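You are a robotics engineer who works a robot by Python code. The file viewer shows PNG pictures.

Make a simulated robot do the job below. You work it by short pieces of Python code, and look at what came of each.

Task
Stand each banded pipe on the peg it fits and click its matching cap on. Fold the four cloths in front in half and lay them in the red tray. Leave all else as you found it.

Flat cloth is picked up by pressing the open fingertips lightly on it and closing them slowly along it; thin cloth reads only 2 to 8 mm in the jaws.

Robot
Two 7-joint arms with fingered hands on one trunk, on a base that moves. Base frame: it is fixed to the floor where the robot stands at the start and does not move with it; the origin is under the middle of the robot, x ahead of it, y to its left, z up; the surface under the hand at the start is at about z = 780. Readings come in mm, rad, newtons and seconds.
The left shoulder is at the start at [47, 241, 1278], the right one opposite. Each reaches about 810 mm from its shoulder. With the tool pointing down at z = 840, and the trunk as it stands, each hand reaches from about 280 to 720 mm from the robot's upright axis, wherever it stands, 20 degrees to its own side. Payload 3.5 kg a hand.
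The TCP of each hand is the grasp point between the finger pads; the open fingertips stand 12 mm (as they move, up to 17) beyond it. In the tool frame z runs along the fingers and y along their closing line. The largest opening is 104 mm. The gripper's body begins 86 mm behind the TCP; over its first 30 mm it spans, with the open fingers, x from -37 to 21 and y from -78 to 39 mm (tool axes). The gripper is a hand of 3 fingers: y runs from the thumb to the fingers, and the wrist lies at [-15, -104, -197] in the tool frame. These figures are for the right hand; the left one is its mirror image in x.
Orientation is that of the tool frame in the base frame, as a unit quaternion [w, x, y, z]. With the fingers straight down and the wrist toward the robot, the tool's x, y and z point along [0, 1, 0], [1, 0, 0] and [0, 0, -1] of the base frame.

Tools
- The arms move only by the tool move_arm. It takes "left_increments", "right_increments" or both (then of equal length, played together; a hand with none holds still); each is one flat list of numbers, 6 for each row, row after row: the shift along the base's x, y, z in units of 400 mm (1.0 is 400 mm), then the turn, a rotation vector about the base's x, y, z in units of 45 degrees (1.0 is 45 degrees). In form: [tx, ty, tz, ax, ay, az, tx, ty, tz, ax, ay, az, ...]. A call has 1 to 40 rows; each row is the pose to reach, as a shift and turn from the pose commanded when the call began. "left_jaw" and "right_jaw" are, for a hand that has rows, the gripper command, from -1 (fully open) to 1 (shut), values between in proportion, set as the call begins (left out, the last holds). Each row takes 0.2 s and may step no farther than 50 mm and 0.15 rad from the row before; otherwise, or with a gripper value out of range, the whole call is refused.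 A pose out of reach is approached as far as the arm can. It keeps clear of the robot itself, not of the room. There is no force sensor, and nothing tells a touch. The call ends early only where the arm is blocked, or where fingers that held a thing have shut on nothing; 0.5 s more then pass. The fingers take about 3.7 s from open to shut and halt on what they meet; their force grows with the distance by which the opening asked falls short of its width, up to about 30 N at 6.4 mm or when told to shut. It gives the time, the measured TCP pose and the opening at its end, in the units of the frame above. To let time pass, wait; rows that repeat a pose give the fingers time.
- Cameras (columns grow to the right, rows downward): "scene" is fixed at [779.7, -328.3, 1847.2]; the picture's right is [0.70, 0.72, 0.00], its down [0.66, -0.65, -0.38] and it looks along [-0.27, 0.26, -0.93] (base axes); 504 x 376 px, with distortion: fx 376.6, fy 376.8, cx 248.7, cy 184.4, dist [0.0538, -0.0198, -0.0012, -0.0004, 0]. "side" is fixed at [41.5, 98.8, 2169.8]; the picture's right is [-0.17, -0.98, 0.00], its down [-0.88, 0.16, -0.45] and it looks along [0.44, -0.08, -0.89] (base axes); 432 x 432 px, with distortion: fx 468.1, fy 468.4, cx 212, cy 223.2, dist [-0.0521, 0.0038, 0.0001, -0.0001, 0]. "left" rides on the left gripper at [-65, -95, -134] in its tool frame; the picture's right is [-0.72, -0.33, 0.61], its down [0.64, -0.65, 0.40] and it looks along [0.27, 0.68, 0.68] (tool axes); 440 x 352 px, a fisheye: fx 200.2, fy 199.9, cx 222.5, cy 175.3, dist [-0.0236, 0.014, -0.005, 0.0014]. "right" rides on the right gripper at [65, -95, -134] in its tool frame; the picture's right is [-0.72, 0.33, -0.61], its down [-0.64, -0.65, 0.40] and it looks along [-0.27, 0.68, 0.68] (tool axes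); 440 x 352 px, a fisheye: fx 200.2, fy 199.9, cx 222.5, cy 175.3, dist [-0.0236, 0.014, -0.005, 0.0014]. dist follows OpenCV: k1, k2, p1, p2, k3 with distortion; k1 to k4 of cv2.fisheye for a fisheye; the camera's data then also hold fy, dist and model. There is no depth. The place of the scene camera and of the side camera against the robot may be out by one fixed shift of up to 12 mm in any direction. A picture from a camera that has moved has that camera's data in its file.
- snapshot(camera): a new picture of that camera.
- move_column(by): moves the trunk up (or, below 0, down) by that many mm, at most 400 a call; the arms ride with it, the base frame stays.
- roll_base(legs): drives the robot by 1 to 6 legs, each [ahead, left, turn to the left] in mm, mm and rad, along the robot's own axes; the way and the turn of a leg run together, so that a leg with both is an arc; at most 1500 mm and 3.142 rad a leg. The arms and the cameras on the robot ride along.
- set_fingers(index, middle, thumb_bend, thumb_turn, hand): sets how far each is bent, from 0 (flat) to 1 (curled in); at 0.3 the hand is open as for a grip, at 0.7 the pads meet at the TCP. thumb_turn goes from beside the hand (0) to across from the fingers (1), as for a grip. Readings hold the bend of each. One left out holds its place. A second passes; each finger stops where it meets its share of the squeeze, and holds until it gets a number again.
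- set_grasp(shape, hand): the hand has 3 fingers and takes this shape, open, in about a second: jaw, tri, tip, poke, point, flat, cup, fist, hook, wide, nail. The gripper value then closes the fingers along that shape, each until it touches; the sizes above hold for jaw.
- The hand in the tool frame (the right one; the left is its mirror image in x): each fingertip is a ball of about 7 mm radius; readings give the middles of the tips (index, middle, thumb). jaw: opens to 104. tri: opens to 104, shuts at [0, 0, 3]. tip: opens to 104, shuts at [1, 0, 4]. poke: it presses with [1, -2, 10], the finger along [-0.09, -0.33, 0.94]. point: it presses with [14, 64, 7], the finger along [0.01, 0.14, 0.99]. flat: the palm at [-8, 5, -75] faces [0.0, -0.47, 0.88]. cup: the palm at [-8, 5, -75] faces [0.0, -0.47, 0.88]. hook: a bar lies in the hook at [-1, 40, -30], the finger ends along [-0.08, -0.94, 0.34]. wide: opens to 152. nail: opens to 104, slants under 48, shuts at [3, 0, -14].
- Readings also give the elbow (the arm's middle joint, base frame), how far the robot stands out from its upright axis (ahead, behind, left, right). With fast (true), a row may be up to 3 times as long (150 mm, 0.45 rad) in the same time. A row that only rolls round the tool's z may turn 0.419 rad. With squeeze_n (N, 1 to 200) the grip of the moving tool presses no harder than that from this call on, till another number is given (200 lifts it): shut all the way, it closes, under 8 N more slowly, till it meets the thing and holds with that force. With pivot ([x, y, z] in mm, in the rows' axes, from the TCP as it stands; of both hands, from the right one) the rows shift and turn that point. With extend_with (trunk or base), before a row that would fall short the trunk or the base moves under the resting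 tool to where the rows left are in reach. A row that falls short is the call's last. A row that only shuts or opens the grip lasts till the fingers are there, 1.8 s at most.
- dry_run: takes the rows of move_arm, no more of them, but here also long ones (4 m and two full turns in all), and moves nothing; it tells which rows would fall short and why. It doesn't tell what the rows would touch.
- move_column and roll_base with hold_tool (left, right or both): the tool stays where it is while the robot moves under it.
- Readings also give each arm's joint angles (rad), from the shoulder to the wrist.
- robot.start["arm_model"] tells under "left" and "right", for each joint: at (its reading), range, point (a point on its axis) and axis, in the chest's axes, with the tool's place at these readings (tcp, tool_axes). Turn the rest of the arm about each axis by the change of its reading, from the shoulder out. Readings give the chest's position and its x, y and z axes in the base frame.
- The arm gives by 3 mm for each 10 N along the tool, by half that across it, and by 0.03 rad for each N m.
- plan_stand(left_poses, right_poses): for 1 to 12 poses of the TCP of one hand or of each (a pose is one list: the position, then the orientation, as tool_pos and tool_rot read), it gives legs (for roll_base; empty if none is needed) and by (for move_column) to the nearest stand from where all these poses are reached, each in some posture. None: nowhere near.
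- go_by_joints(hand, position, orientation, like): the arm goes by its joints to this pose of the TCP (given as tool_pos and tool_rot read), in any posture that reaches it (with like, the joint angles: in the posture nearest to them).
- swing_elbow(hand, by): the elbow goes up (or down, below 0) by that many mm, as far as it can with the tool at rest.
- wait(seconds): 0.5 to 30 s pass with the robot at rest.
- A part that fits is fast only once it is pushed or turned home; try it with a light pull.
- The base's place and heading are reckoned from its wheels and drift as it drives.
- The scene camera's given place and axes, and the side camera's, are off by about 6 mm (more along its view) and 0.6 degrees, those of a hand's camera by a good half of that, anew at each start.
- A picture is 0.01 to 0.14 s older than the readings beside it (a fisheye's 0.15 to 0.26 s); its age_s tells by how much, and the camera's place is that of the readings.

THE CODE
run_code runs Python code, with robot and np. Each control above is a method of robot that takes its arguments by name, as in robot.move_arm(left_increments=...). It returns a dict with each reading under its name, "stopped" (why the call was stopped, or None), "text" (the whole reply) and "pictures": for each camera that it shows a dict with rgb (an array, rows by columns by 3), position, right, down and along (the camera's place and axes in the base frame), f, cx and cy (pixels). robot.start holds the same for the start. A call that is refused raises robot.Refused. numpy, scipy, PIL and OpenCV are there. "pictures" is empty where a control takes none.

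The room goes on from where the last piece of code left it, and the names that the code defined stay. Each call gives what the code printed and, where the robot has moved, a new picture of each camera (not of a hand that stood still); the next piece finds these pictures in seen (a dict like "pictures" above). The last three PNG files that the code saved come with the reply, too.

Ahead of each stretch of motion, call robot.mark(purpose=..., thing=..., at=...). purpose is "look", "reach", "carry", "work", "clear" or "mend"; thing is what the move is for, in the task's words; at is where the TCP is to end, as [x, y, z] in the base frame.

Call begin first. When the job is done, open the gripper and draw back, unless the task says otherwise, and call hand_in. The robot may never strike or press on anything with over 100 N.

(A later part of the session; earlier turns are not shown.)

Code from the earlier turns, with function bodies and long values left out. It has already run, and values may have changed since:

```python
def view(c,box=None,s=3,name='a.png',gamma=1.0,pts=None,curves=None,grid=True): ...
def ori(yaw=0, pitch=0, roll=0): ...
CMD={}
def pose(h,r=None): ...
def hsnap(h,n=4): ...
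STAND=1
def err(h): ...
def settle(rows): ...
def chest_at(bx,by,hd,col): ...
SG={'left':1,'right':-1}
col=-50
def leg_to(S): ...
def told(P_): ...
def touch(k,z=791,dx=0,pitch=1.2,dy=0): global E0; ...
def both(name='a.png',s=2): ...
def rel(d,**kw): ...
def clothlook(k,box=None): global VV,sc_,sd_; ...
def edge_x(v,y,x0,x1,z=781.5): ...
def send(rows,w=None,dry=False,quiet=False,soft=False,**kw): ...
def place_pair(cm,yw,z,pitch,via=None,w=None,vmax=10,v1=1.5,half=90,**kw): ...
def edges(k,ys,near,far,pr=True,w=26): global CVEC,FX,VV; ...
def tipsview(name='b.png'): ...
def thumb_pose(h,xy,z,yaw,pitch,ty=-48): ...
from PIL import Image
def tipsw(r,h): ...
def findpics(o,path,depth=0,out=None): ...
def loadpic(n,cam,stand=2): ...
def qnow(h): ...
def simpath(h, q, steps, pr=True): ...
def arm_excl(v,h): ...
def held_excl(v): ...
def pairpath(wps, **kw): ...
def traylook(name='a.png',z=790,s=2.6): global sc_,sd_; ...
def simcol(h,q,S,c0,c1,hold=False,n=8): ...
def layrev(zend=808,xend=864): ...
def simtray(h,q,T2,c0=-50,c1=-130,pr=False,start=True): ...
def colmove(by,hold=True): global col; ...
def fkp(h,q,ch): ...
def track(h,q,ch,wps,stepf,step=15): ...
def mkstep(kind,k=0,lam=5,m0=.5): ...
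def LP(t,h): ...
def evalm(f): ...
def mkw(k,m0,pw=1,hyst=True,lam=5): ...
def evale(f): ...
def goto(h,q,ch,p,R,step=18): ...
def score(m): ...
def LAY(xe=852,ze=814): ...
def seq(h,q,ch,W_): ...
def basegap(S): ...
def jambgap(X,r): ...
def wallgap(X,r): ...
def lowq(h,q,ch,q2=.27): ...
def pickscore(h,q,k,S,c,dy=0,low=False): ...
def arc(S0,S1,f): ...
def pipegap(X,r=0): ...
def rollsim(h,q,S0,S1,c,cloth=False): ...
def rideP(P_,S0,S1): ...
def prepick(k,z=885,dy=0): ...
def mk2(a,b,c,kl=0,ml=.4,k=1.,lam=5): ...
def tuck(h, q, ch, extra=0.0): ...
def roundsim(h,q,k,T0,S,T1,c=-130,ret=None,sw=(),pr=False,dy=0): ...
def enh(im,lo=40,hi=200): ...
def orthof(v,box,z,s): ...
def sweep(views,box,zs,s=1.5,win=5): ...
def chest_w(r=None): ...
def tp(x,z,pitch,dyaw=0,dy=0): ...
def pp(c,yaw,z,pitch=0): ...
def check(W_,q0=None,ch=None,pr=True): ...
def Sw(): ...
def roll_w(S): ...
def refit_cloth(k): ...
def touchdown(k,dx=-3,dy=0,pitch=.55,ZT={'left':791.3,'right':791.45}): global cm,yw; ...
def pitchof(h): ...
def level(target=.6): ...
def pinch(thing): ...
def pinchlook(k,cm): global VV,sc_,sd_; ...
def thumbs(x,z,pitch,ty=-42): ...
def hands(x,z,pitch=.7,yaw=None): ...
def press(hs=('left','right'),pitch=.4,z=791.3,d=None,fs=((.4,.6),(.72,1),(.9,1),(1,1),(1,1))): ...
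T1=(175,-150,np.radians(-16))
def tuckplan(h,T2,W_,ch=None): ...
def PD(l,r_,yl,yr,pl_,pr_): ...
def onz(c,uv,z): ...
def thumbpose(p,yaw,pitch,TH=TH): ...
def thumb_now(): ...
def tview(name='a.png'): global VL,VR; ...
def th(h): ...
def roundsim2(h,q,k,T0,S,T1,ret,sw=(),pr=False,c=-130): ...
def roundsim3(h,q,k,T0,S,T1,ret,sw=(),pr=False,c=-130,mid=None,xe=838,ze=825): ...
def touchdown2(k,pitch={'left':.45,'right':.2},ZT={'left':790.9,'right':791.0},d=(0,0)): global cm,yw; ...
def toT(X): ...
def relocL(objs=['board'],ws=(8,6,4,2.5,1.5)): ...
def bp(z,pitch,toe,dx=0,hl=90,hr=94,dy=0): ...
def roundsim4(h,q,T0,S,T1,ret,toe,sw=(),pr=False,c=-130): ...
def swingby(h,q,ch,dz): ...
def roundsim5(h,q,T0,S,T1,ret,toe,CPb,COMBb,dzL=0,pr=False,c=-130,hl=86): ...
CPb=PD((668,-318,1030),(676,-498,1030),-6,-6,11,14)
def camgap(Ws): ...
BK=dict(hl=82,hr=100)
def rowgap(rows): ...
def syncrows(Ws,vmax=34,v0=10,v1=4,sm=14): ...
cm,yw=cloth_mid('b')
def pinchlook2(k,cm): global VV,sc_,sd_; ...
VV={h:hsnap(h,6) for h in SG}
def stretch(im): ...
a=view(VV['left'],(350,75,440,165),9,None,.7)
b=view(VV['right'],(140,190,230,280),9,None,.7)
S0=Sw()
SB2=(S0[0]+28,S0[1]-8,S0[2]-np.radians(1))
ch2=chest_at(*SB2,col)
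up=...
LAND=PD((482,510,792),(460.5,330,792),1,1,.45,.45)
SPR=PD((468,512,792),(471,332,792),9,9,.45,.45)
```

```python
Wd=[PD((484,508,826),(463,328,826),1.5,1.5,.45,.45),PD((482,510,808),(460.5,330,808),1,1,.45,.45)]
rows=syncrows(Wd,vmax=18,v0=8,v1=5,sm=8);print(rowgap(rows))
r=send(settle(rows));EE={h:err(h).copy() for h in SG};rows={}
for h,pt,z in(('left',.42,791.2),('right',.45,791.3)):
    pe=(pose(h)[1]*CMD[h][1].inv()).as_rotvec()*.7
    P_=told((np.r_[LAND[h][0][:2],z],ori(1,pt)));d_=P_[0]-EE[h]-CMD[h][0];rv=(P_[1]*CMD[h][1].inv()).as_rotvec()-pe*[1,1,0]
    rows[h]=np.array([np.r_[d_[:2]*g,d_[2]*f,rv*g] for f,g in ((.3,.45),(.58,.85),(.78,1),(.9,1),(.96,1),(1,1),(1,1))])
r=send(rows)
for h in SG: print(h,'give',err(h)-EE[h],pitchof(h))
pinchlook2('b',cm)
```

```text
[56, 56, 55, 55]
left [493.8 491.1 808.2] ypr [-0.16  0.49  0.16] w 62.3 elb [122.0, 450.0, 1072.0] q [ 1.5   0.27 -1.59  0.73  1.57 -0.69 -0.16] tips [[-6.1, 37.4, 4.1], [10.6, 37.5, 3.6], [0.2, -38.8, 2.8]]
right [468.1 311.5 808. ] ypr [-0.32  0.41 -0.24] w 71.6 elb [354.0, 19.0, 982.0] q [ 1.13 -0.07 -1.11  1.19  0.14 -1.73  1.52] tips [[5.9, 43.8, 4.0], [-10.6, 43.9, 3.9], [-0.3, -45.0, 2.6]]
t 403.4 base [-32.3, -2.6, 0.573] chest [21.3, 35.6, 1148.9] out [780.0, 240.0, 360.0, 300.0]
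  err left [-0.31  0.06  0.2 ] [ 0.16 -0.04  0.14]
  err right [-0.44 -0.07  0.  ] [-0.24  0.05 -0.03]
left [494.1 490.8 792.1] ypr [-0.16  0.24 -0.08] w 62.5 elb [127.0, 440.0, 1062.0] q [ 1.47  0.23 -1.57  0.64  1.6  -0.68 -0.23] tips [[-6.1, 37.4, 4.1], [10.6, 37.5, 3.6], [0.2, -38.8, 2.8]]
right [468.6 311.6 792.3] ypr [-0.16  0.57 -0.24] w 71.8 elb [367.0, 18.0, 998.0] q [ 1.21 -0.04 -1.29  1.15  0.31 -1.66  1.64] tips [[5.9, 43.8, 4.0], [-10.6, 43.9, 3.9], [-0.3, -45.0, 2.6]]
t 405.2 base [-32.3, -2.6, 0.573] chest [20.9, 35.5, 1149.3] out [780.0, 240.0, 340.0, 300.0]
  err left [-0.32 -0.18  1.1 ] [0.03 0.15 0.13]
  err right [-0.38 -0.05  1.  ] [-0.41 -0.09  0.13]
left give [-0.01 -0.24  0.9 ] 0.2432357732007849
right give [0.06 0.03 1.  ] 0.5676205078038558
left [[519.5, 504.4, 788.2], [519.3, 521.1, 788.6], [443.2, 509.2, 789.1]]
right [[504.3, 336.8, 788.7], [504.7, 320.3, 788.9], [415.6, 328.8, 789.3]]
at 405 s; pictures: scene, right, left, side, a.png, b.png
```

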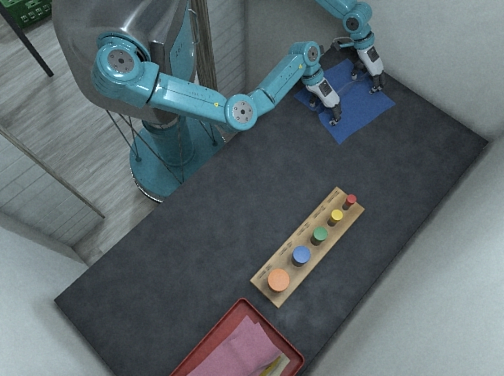

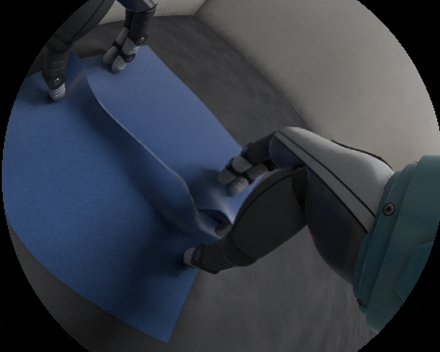

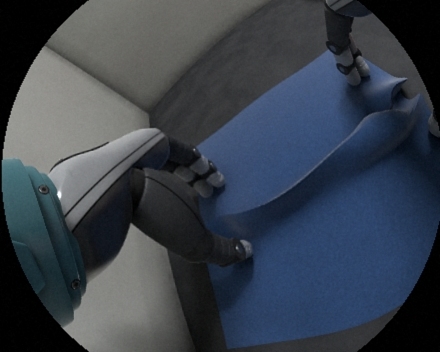

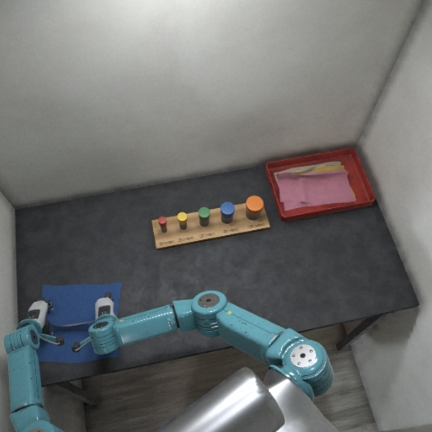

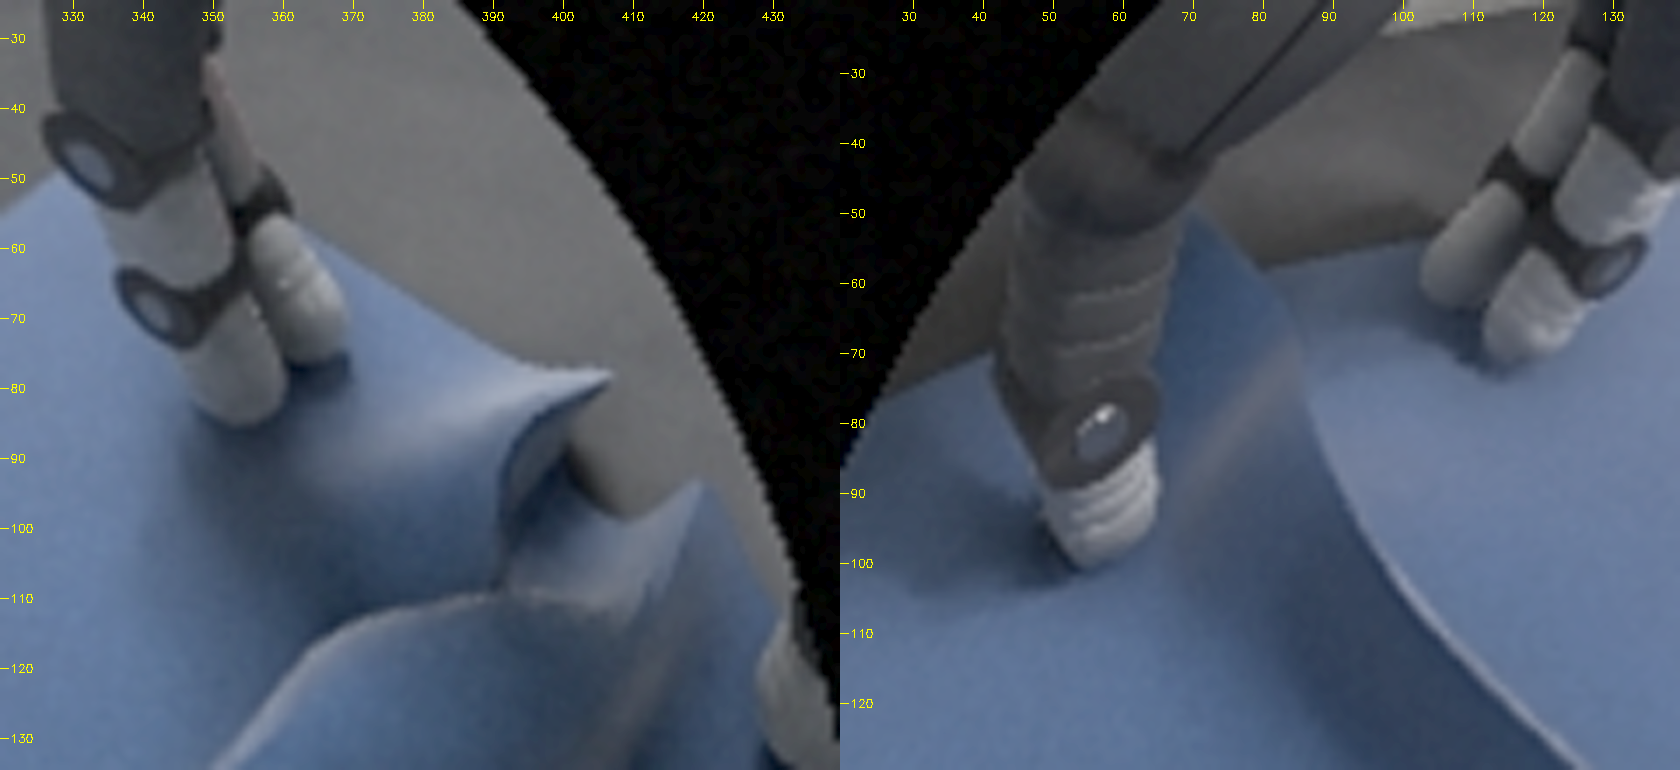

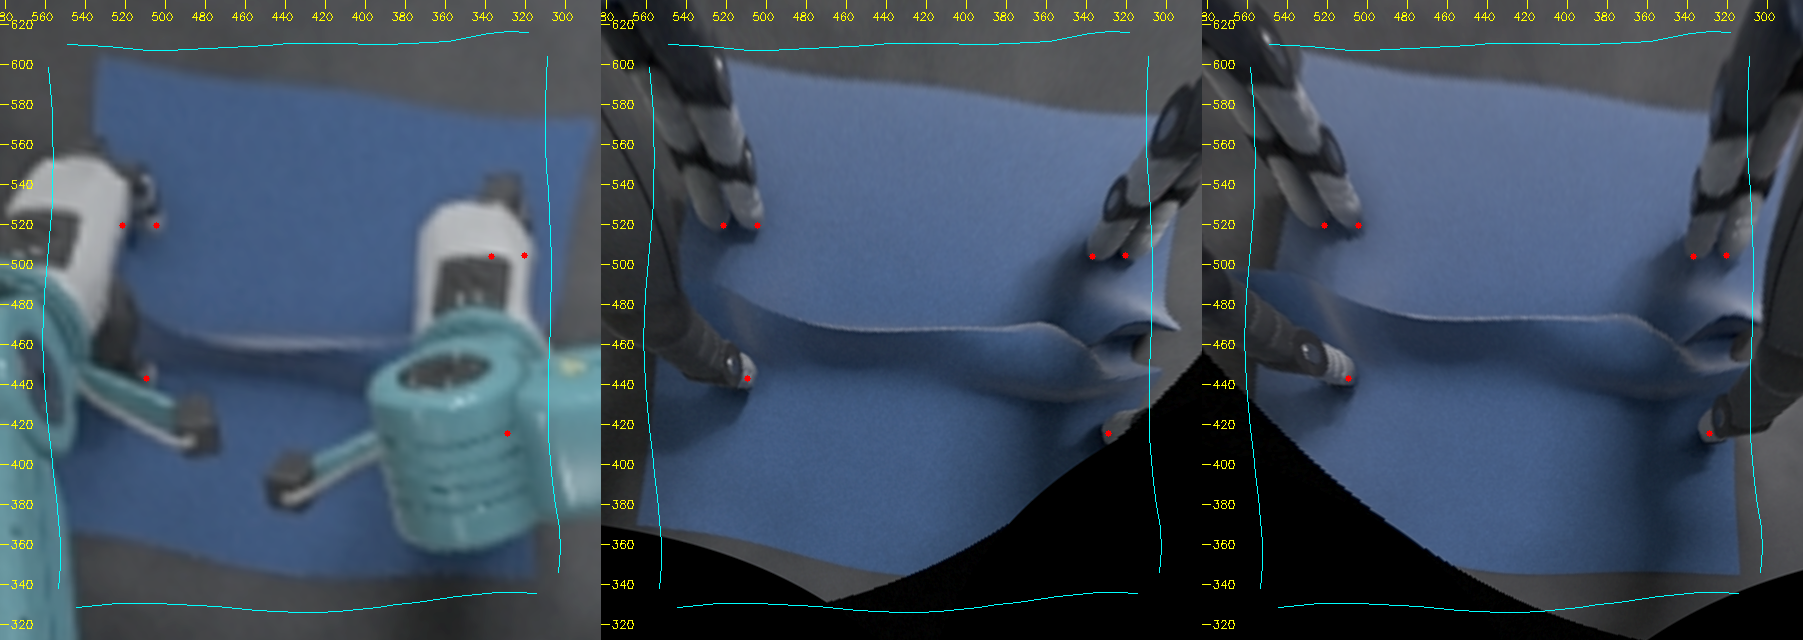

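```python
f=np.array([.1,.28,.5,.72,.9,1,1])[:,None]
rows={'left':f*[-13,2,0,0,0,np.radians(8)],'right':f*[10,2,0,0,0,np.radians(8)]}
print(rowgap(rows))
r=send(rows,{'left':78,'right':104},soft=True)
for h in SG: print(h,'give',err(h)-EE[h],pitchof(h))
pinchlook2('b',cm)
```

```text
[56, 55, 55, 55, 55, 55, 55]
left [481.  493.4 791.9] ypr [7.29 0.5  0.13] w 68.2 elb [109.0, 462.0, 1071.0] q [ 1.5   0.33 -1.68  0.87  1.39 -0.63  0.19] tips [[-5.9, 40.4, 3.9], [11.0, 41.7, 3.9], [0.7, -40.2, 2.8]]
right [478.5 313.4 791.7] ypr [7.54 0.74 0.19] w 104.0 elb [378.0, 4.0, 998.0] q [ 1.21  0.02 -1.3   1.2   0.32 -1.57  1.53] tips [[6.2, 58.2, 2.8], [-11.2, 60.1, 3.4], [0.0, -60.3, 1.9]]
t 407.0 base [-32.3, -2.6, 0.573] chest [21.1, 35.6, 1149.2] out [770.0, 240.0, 380.0, 300.0]
  err left [-0.42  0.42  0.9 ] [ 0.26 -0.07 -0.41]
  err right [-0.48 -0.25  0.4 ] [ 0.06 -0.26 -0.16]
left give [-0.11  0.36  0.7 ] 0.4952627201691672
right give [-0.04 -0.17  0.4 ] 0.7437319431050836
left [[509.7, 512.3, 788.3], [508.5, 529.2, 788.4], [429.0, 506.8, 788.8]]
right [[527.0, 347.1, 789.7], [531.6, 330.2, 789.0], [410.9, 322.8, 789.0]]
at 407 s; pictures: scene, right, left, side, a.png, b.png
```

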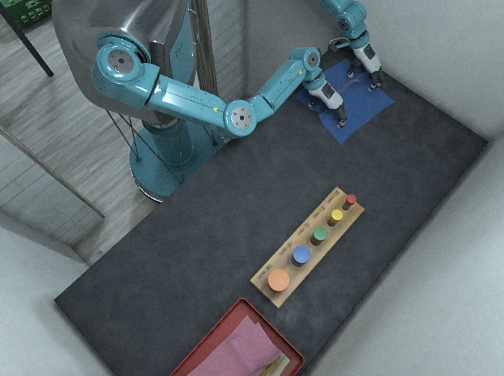

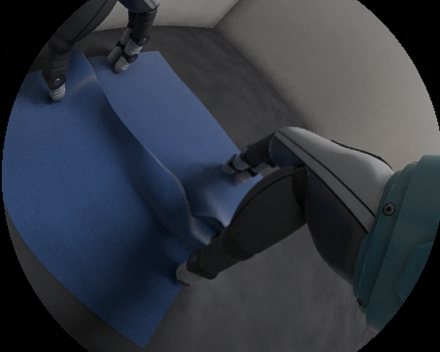

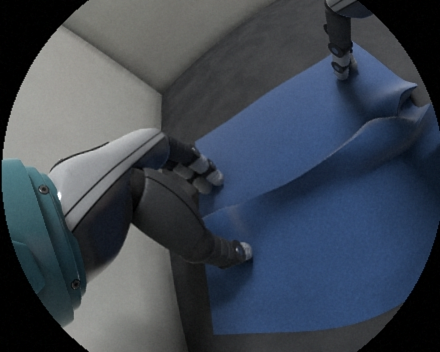

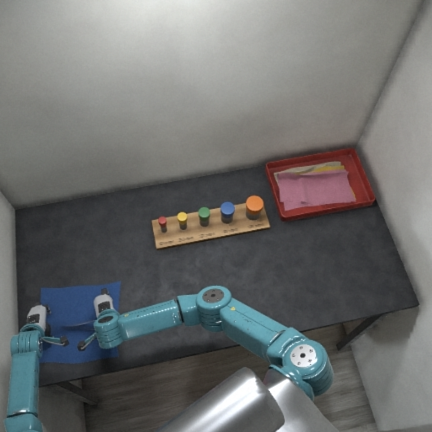

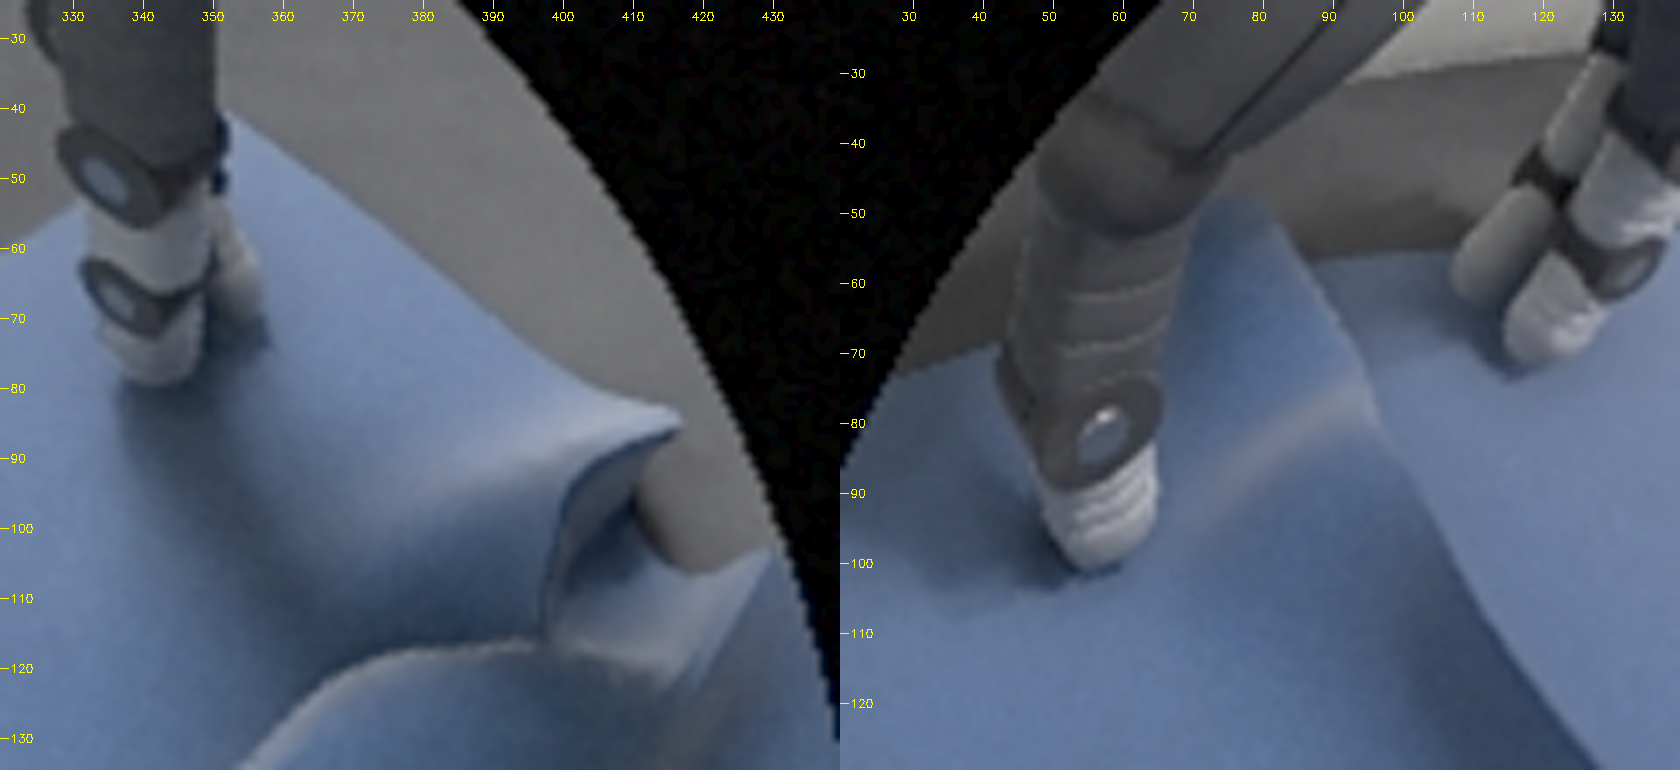

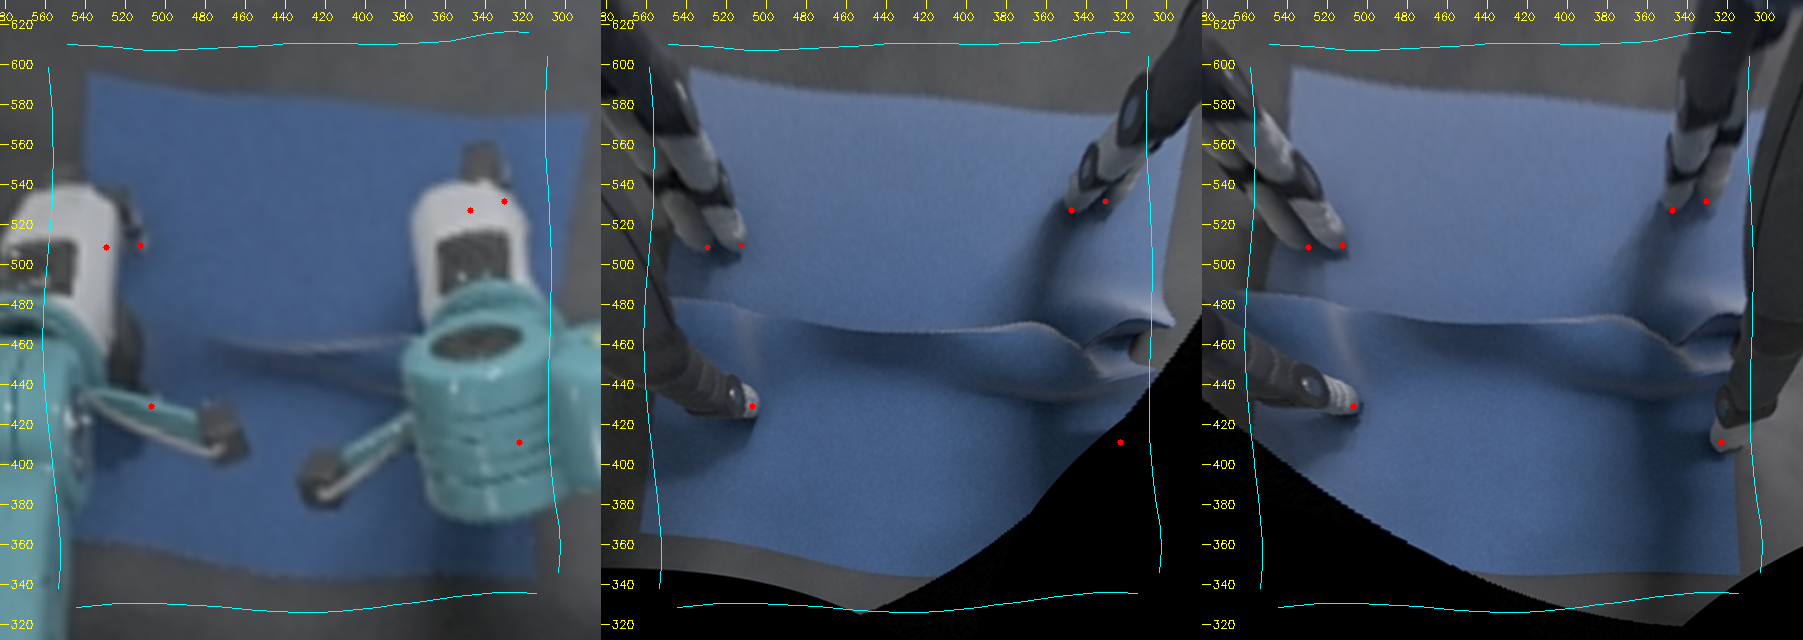

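```python
Wd=[PD((468.5,512,798),(470,332,798),8,8,.45,.45),PD((473,509,797),(460.5,329,797),-1,-1,.45,.45),PD((473,509,796),(460.5,329,796),-1,-1,.45,.45)]
print(check(Wd)[0]);rows=syncrows(Wd,vmax=14,v0=6,v1=6,sm=4);print(rowgap(rows))
r=send(settle(rows),{'right':78},soft=True)
r=pinch('blue cloth')
pinchlook2('b',cm)
```

```text
chk left 19 {'wall': 24.24, 'body': 193.44, 'joint': 0.7, 'q2': 0.29, 'q4': 0.75, 'ez': 219.96} q [ 1.47  0.29 -1.58  0.75  1.59 -0.68 -0.22]
  chk right 29 {'wall': 233.92, 'body': 132.86, 'joint': 0.33, 'q2': -0.03, 'q4': 1.15, 'ez': 160.81} q [ 1.25 -0.03 -1.34  1.15  0.37 -1.67  1.7 ]
19.239277815874857
[54, 53, 52, 51, 51]
left [484.9 490.3 795.9] ypr [-2.27  0.57 -0.07] w 79.2 elb [114.0, 454.0, 1064.0] q [ 1.47  0.3  -1.57  0.75  1.58 -0.68 -0.22] tips [[-5.7, 45.8, 3.7], [11.3, 46.5, 3.7], [-0.1, -47.0, 2.5]]
right [468.1 310.5 796.4] ypr [-2.43  0.41 -0.07] w 78.7 elb [371.0, 20.0, 1007.0] q [ 1.25 -0.03 -1.34  1.15  0.37 -1.67  1.7 ] tips [[6.8, 45.8, 4.3], [-11.3, 45.7, 4.5], [0.6, -47.0, 2.8]]
t 408.5 base [-32.3, -2.6, 0.573] chest [21.2, 35.6, 1149.8] out [770.0, 240.0, 360.0, 300.0]
  err left [-0.19  0.05 -0.1 ] [-0.07 -0.12  0.03]
  err right [-0.42 -0.07  0.4 ] [-0.07  0.05 -0.13]
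left [484.8 490.3 796.1] ypr [-2.27  0.57 -0.07] w 0.0 elb [114.0, 454.0, 1064.0] q [ 1.47  0.3  -1.57  0.75  1.58 -0.67 -0.22] tips [[-5.6, 2.0, 4.3], [11.0, 0.4, 4.0], [0.3, -6.5, 3.7]]
right [468.6 310.5 797.7] ypr [-2.43  0.57  0.09] w 0.0 elb [372.0, 20.0, 1008.0] q [ 1.25 -0.03 -1.34  1.15  0.37 -1.67  1.7 ] tips [[6.5, 1.7, 3.7], [-11.4, 1.0, 4.5], [-0.7, -13.0, 3.5]]
t 412.5 base [-32.3, -2.6, 0.573] chest [21.0, 35.4, 1149.8] out [750.0, 240.0, 360.0, 300.0]
  err left [-0.29  0.05  0.1 ] [-0.07 -0.12  0.03]
  err right [ 0.08 -0.07  1.7 ] [ 0.09 -0.12 -0.13]
left [[474.7, 503.4, 791.8], [473.3, 520.0, 792.1], [466.3, 509.5, 792.3]]
right [[462.4, 335.4, 794.0], [461.4, 317.5, 793.2], [447.6, 328.5, 794.1]]
at 413 s; pictures: scene, right, left, side, a.png, b.png
```

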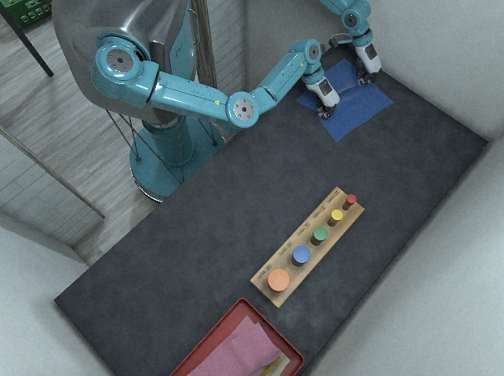

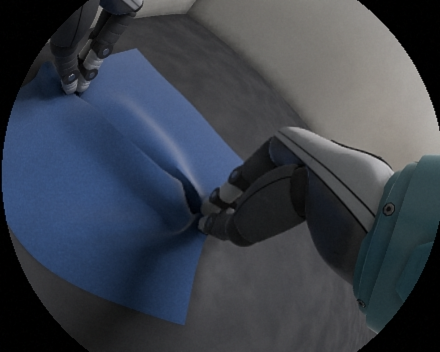

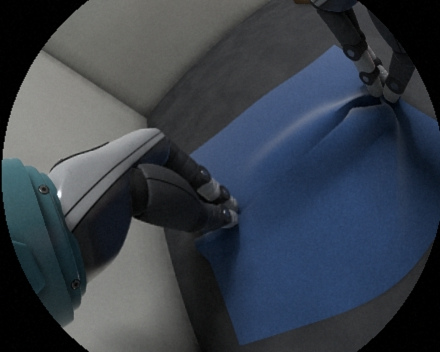

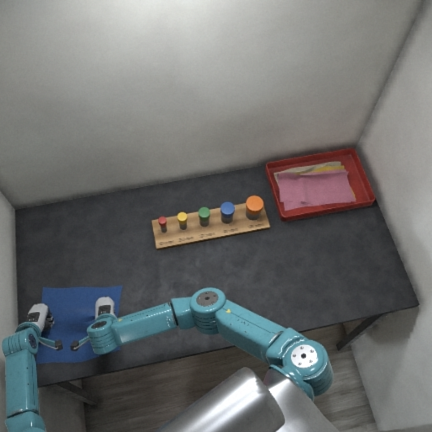

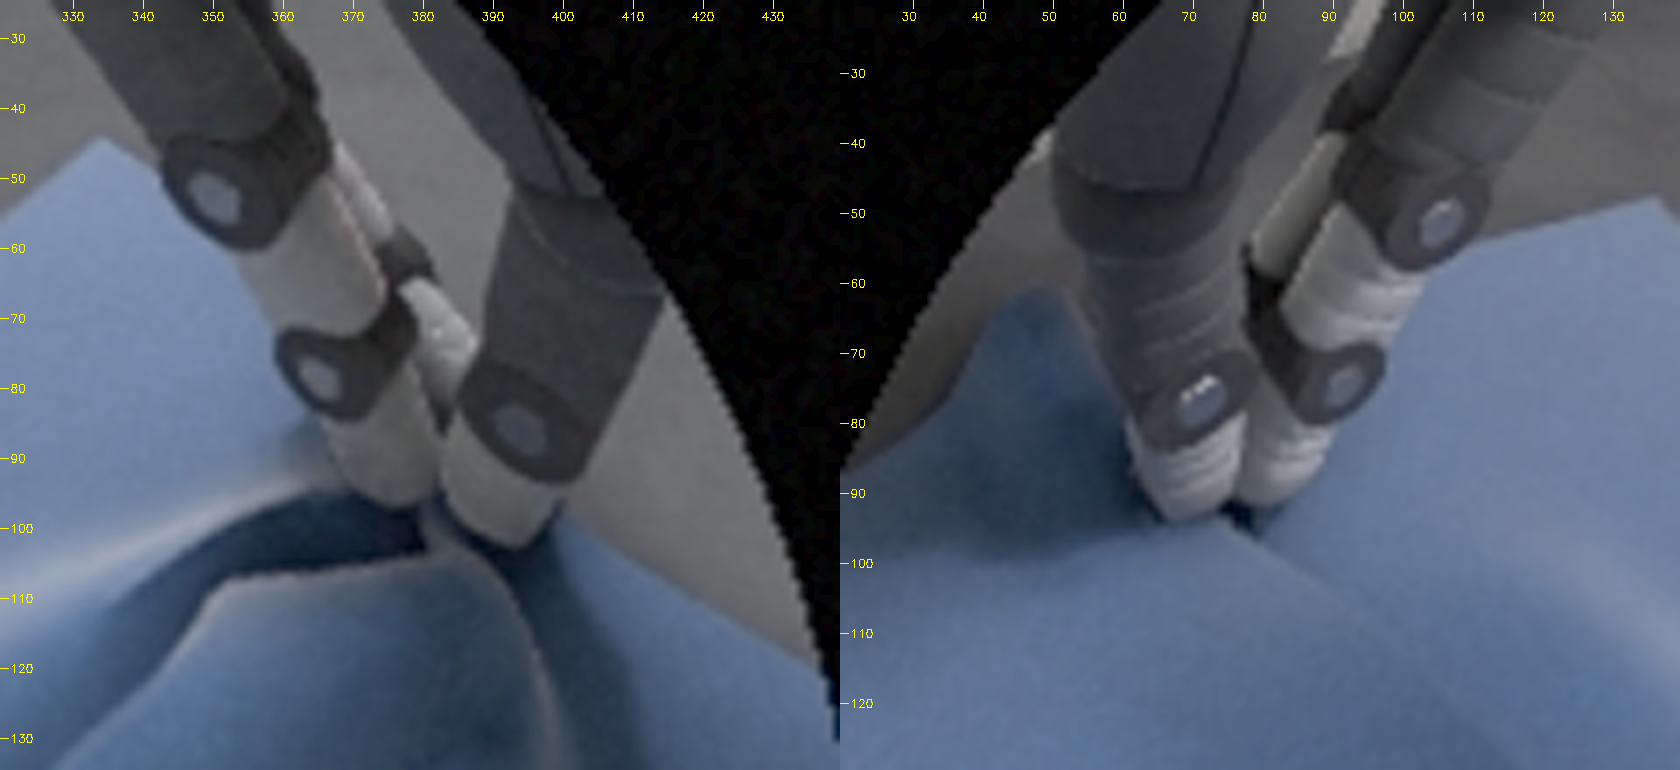

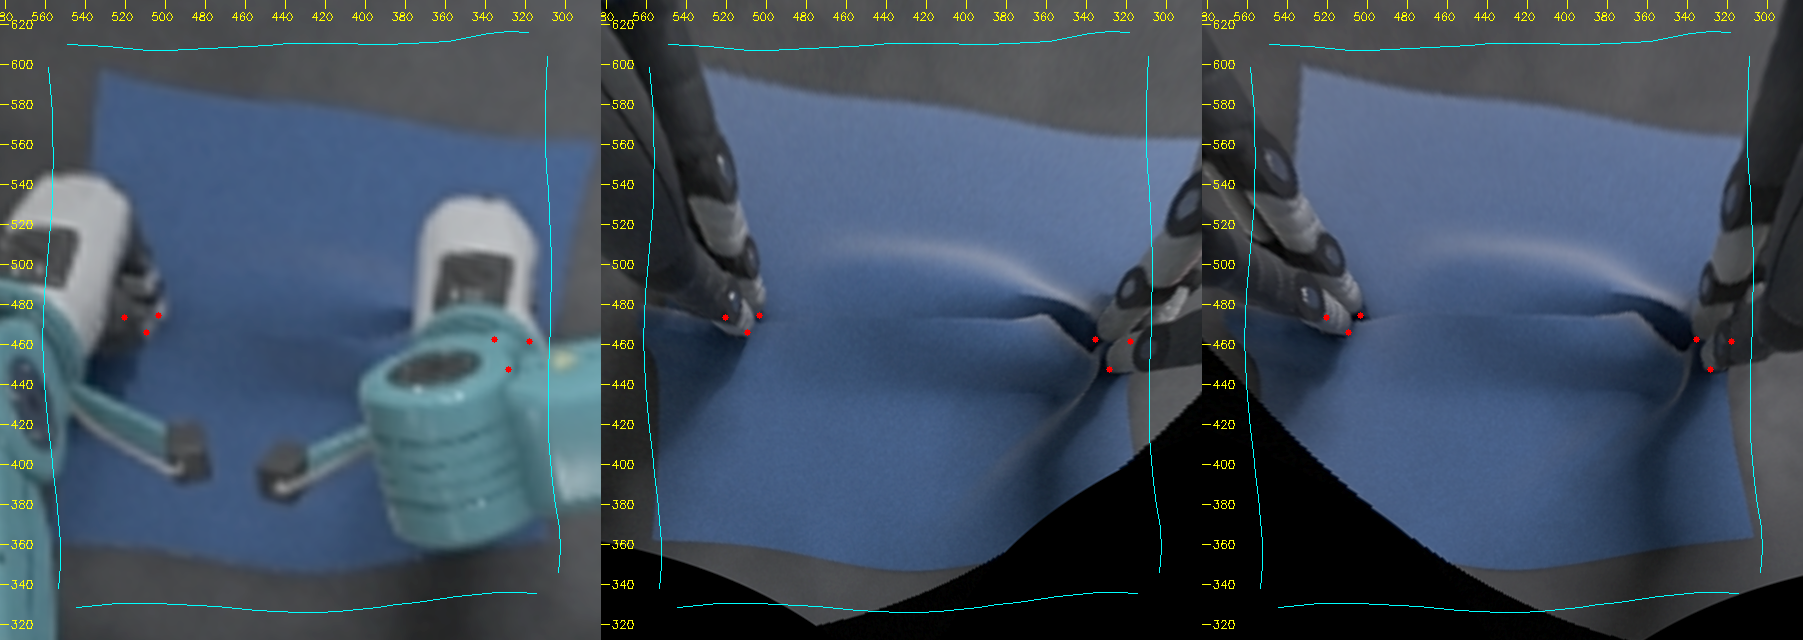

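```python
robot.mark(purpose='mend',thing='blue cloth',at=[float(x) for x in CMD['right'][0]])
r=send({h:np.array([[0,0,6,0,0,0],[0,0,15,0,0,0],[0,0,26,0,0,0],[0,0,32,0,0,0]]) for h in SG},soft=True)
pinchlook2('b',cm)
```

```text
left [484.7 490.2 828.3] ypr [-2.27  0.57 -0.07] w 0.0 elb [108.0, 465.0, 1081.0] q [ 1.52  0.34 -1.57  0.84  1.55 -0.72 -0.14] tips [[-5.8, 3.9, 4.3], [10.8, 3.3, 4.5], [0.2, -6.0, 3.2]]
right [468.  311.  827.8] ypr [-2.27  0.4   0.09] w 0.0 elb [378.0, 21.0, 1018.0] q [ 1.28 -0.02 -1.3   1.21  0.39 -1.74  1.68] tips [[6.5, -1.7, 2.1], [-10.7, 0.1, 3.8], [0.0, -9.9, 2.2]]
t 413.8 base [-32.3, -2.6, 0.573] chest [21.1, 35.6, 1149.8] out [750.0, 240.0, 380.0, 300.0]
  err left [-0.39 -0.05  0.3 ] [-0.07 -0.12  0.03]
  err right [-0.52  0.43 -0.2 ] [0.09 0.04 0.03]
left [[476.5, 503.1, 824.0], [476.1, 519.7, 823.8], [466.6, 509.2, 825.0]]
right [[458.4, 335.9, 825.7], [459.9, 318.7, 824.0], [450.1, 329.6, 825.5]]
at 420 s; pictures: scene, right, left, side, a.png, b.png
```

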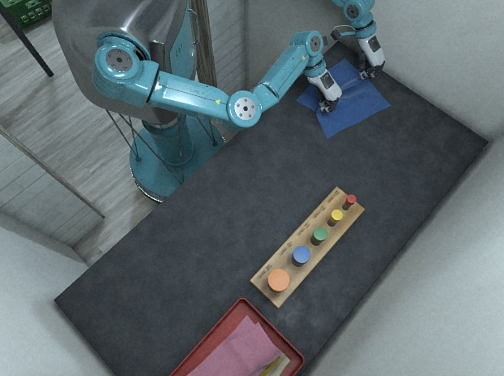

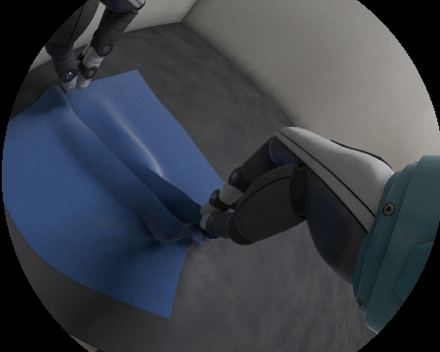

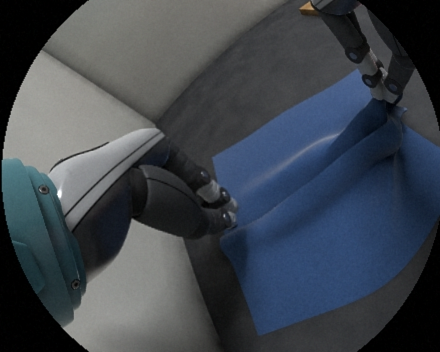

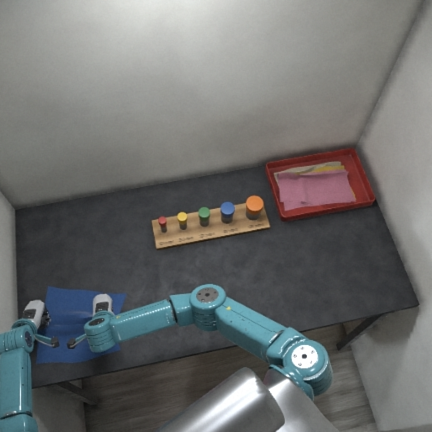

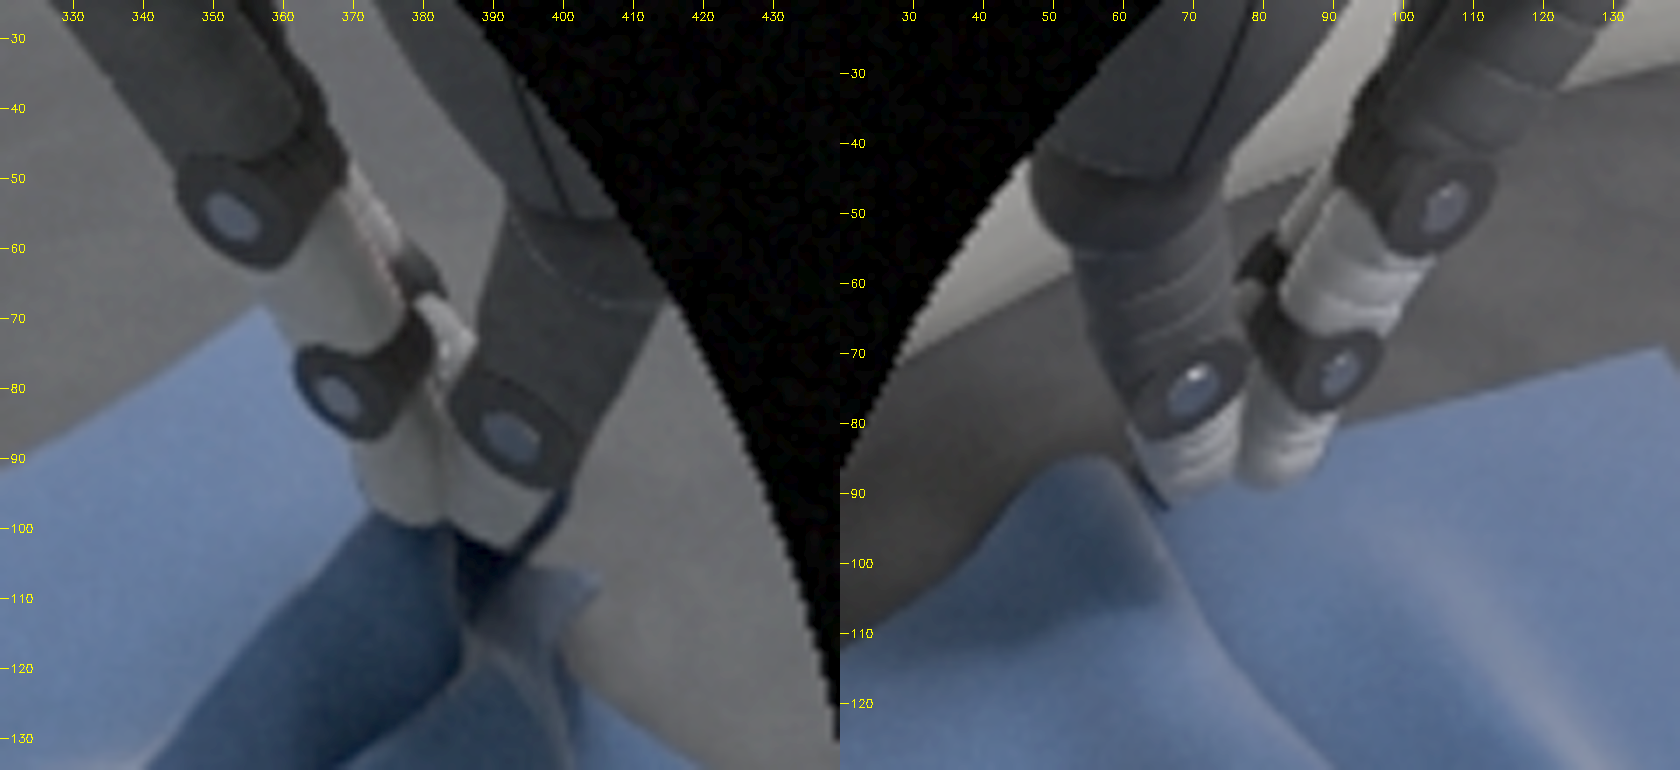

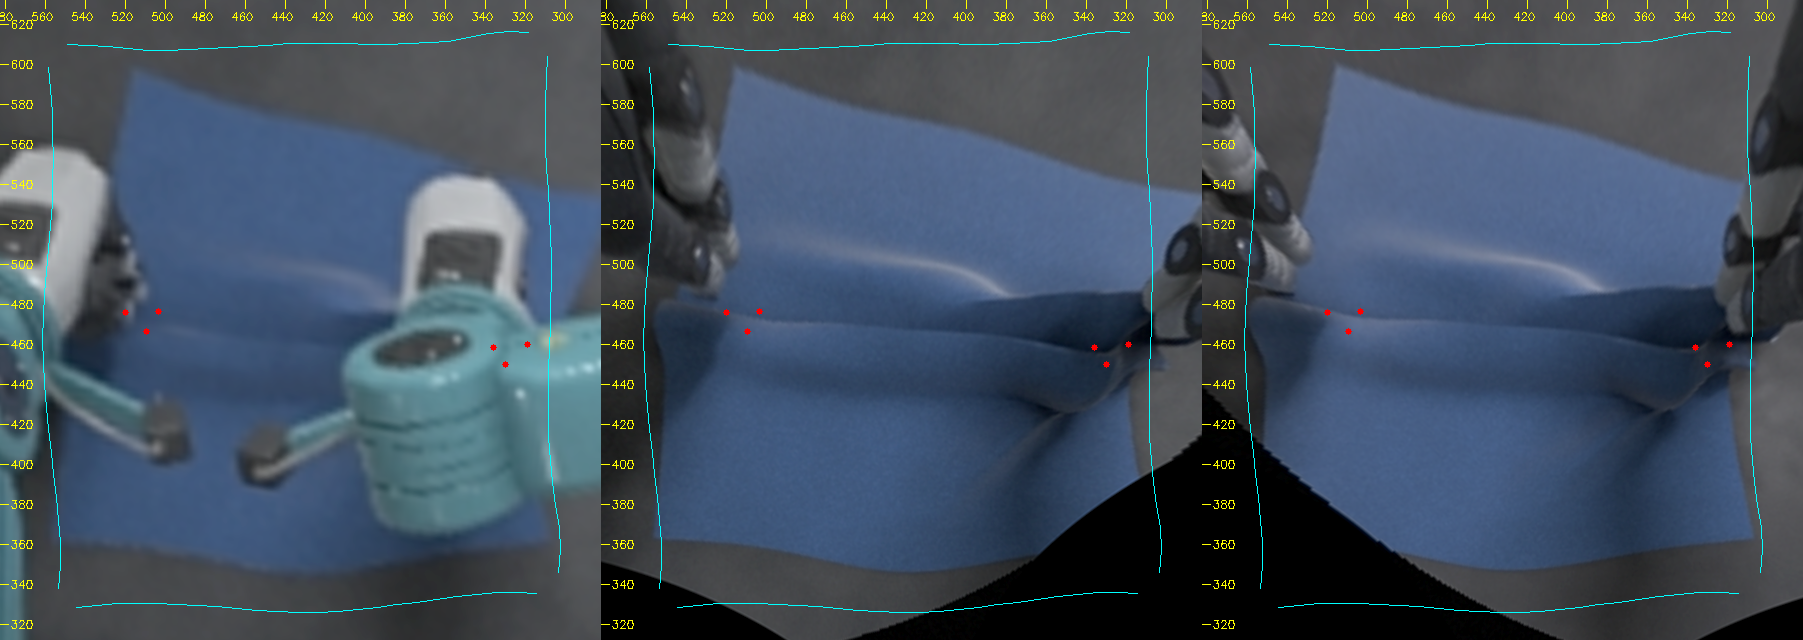

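```python
rows={'right':np.array([[4,1,-1,0,0,0],[12,2,-4,0,0,0],[22,4,-9,0,0,0],[32,6,-15,0,0,0],[41,8,-21,0,0,0],[47,9,-25,0,0,0],[49,9,-26,0,0,0]],float),
      'left':np.array([[0,0,3,0,0,0],[0,1,6,0,0,0],[0,2,8,0,0,0],[0,3,8,0,0,0],[0,3,8,0,0,0],[0,3,8,0,0,0],[0,3,8,0,0,0]],float)}
print(rowgap(rows))
r=send(rows,{'left':64},soft=True)
pinchlook2('b',cm)
```

```text
[49, 50, 52, 56, 61, 65, 67]
right [517.  320.3 802.2] ypr [-2.43  0.32  0.01] w 0.0 elb [380.0, 35.0, 1043.0] q [ 1.39 -0.06 -1.47  0.93  0.56 -1.49  1.67] tips [[6.4, -1.4, 3.6], [-10.7, 0.1, 3.8], [0.0, -9.9, 2.2]]
left [484.8 493.4 836.3] ypr [-2.27  0.57 -0.07] w 64.4 elb [108.0, 468.0, 1085.0] q [ 1.54  0.35 -1.56  0.85  1.55 -0.74 -0.14] tips [[-5.3, 38.3, 3.7], [11.4, 39.4, 4.4], [0.8, -40.1, 3.1]]
t 425.9 base [-32.3, -2.6, 0.573] chest [21.3, 35.8, 1149.0] out [770.0, 240.0, 380.0, 300.0]
  err right [-0.52  0.73  0.2 ] [ 0.01  0.13 -0.13]
  err left [-0.29  0.15  0.3 ] [-0.07 -0.12  0.03]
left [[510.9, 506.2, 833.0], [512.3, 522.9, 832.3], [432.6, 513.6, 832.8]]
right [[507.5, 346.2, 798.6], [508.7, 329.1, 798.4], [498.9, 340.0, 799.9]]
at 426 s; pictures: scene, right, left, side, a.png, b.png
```

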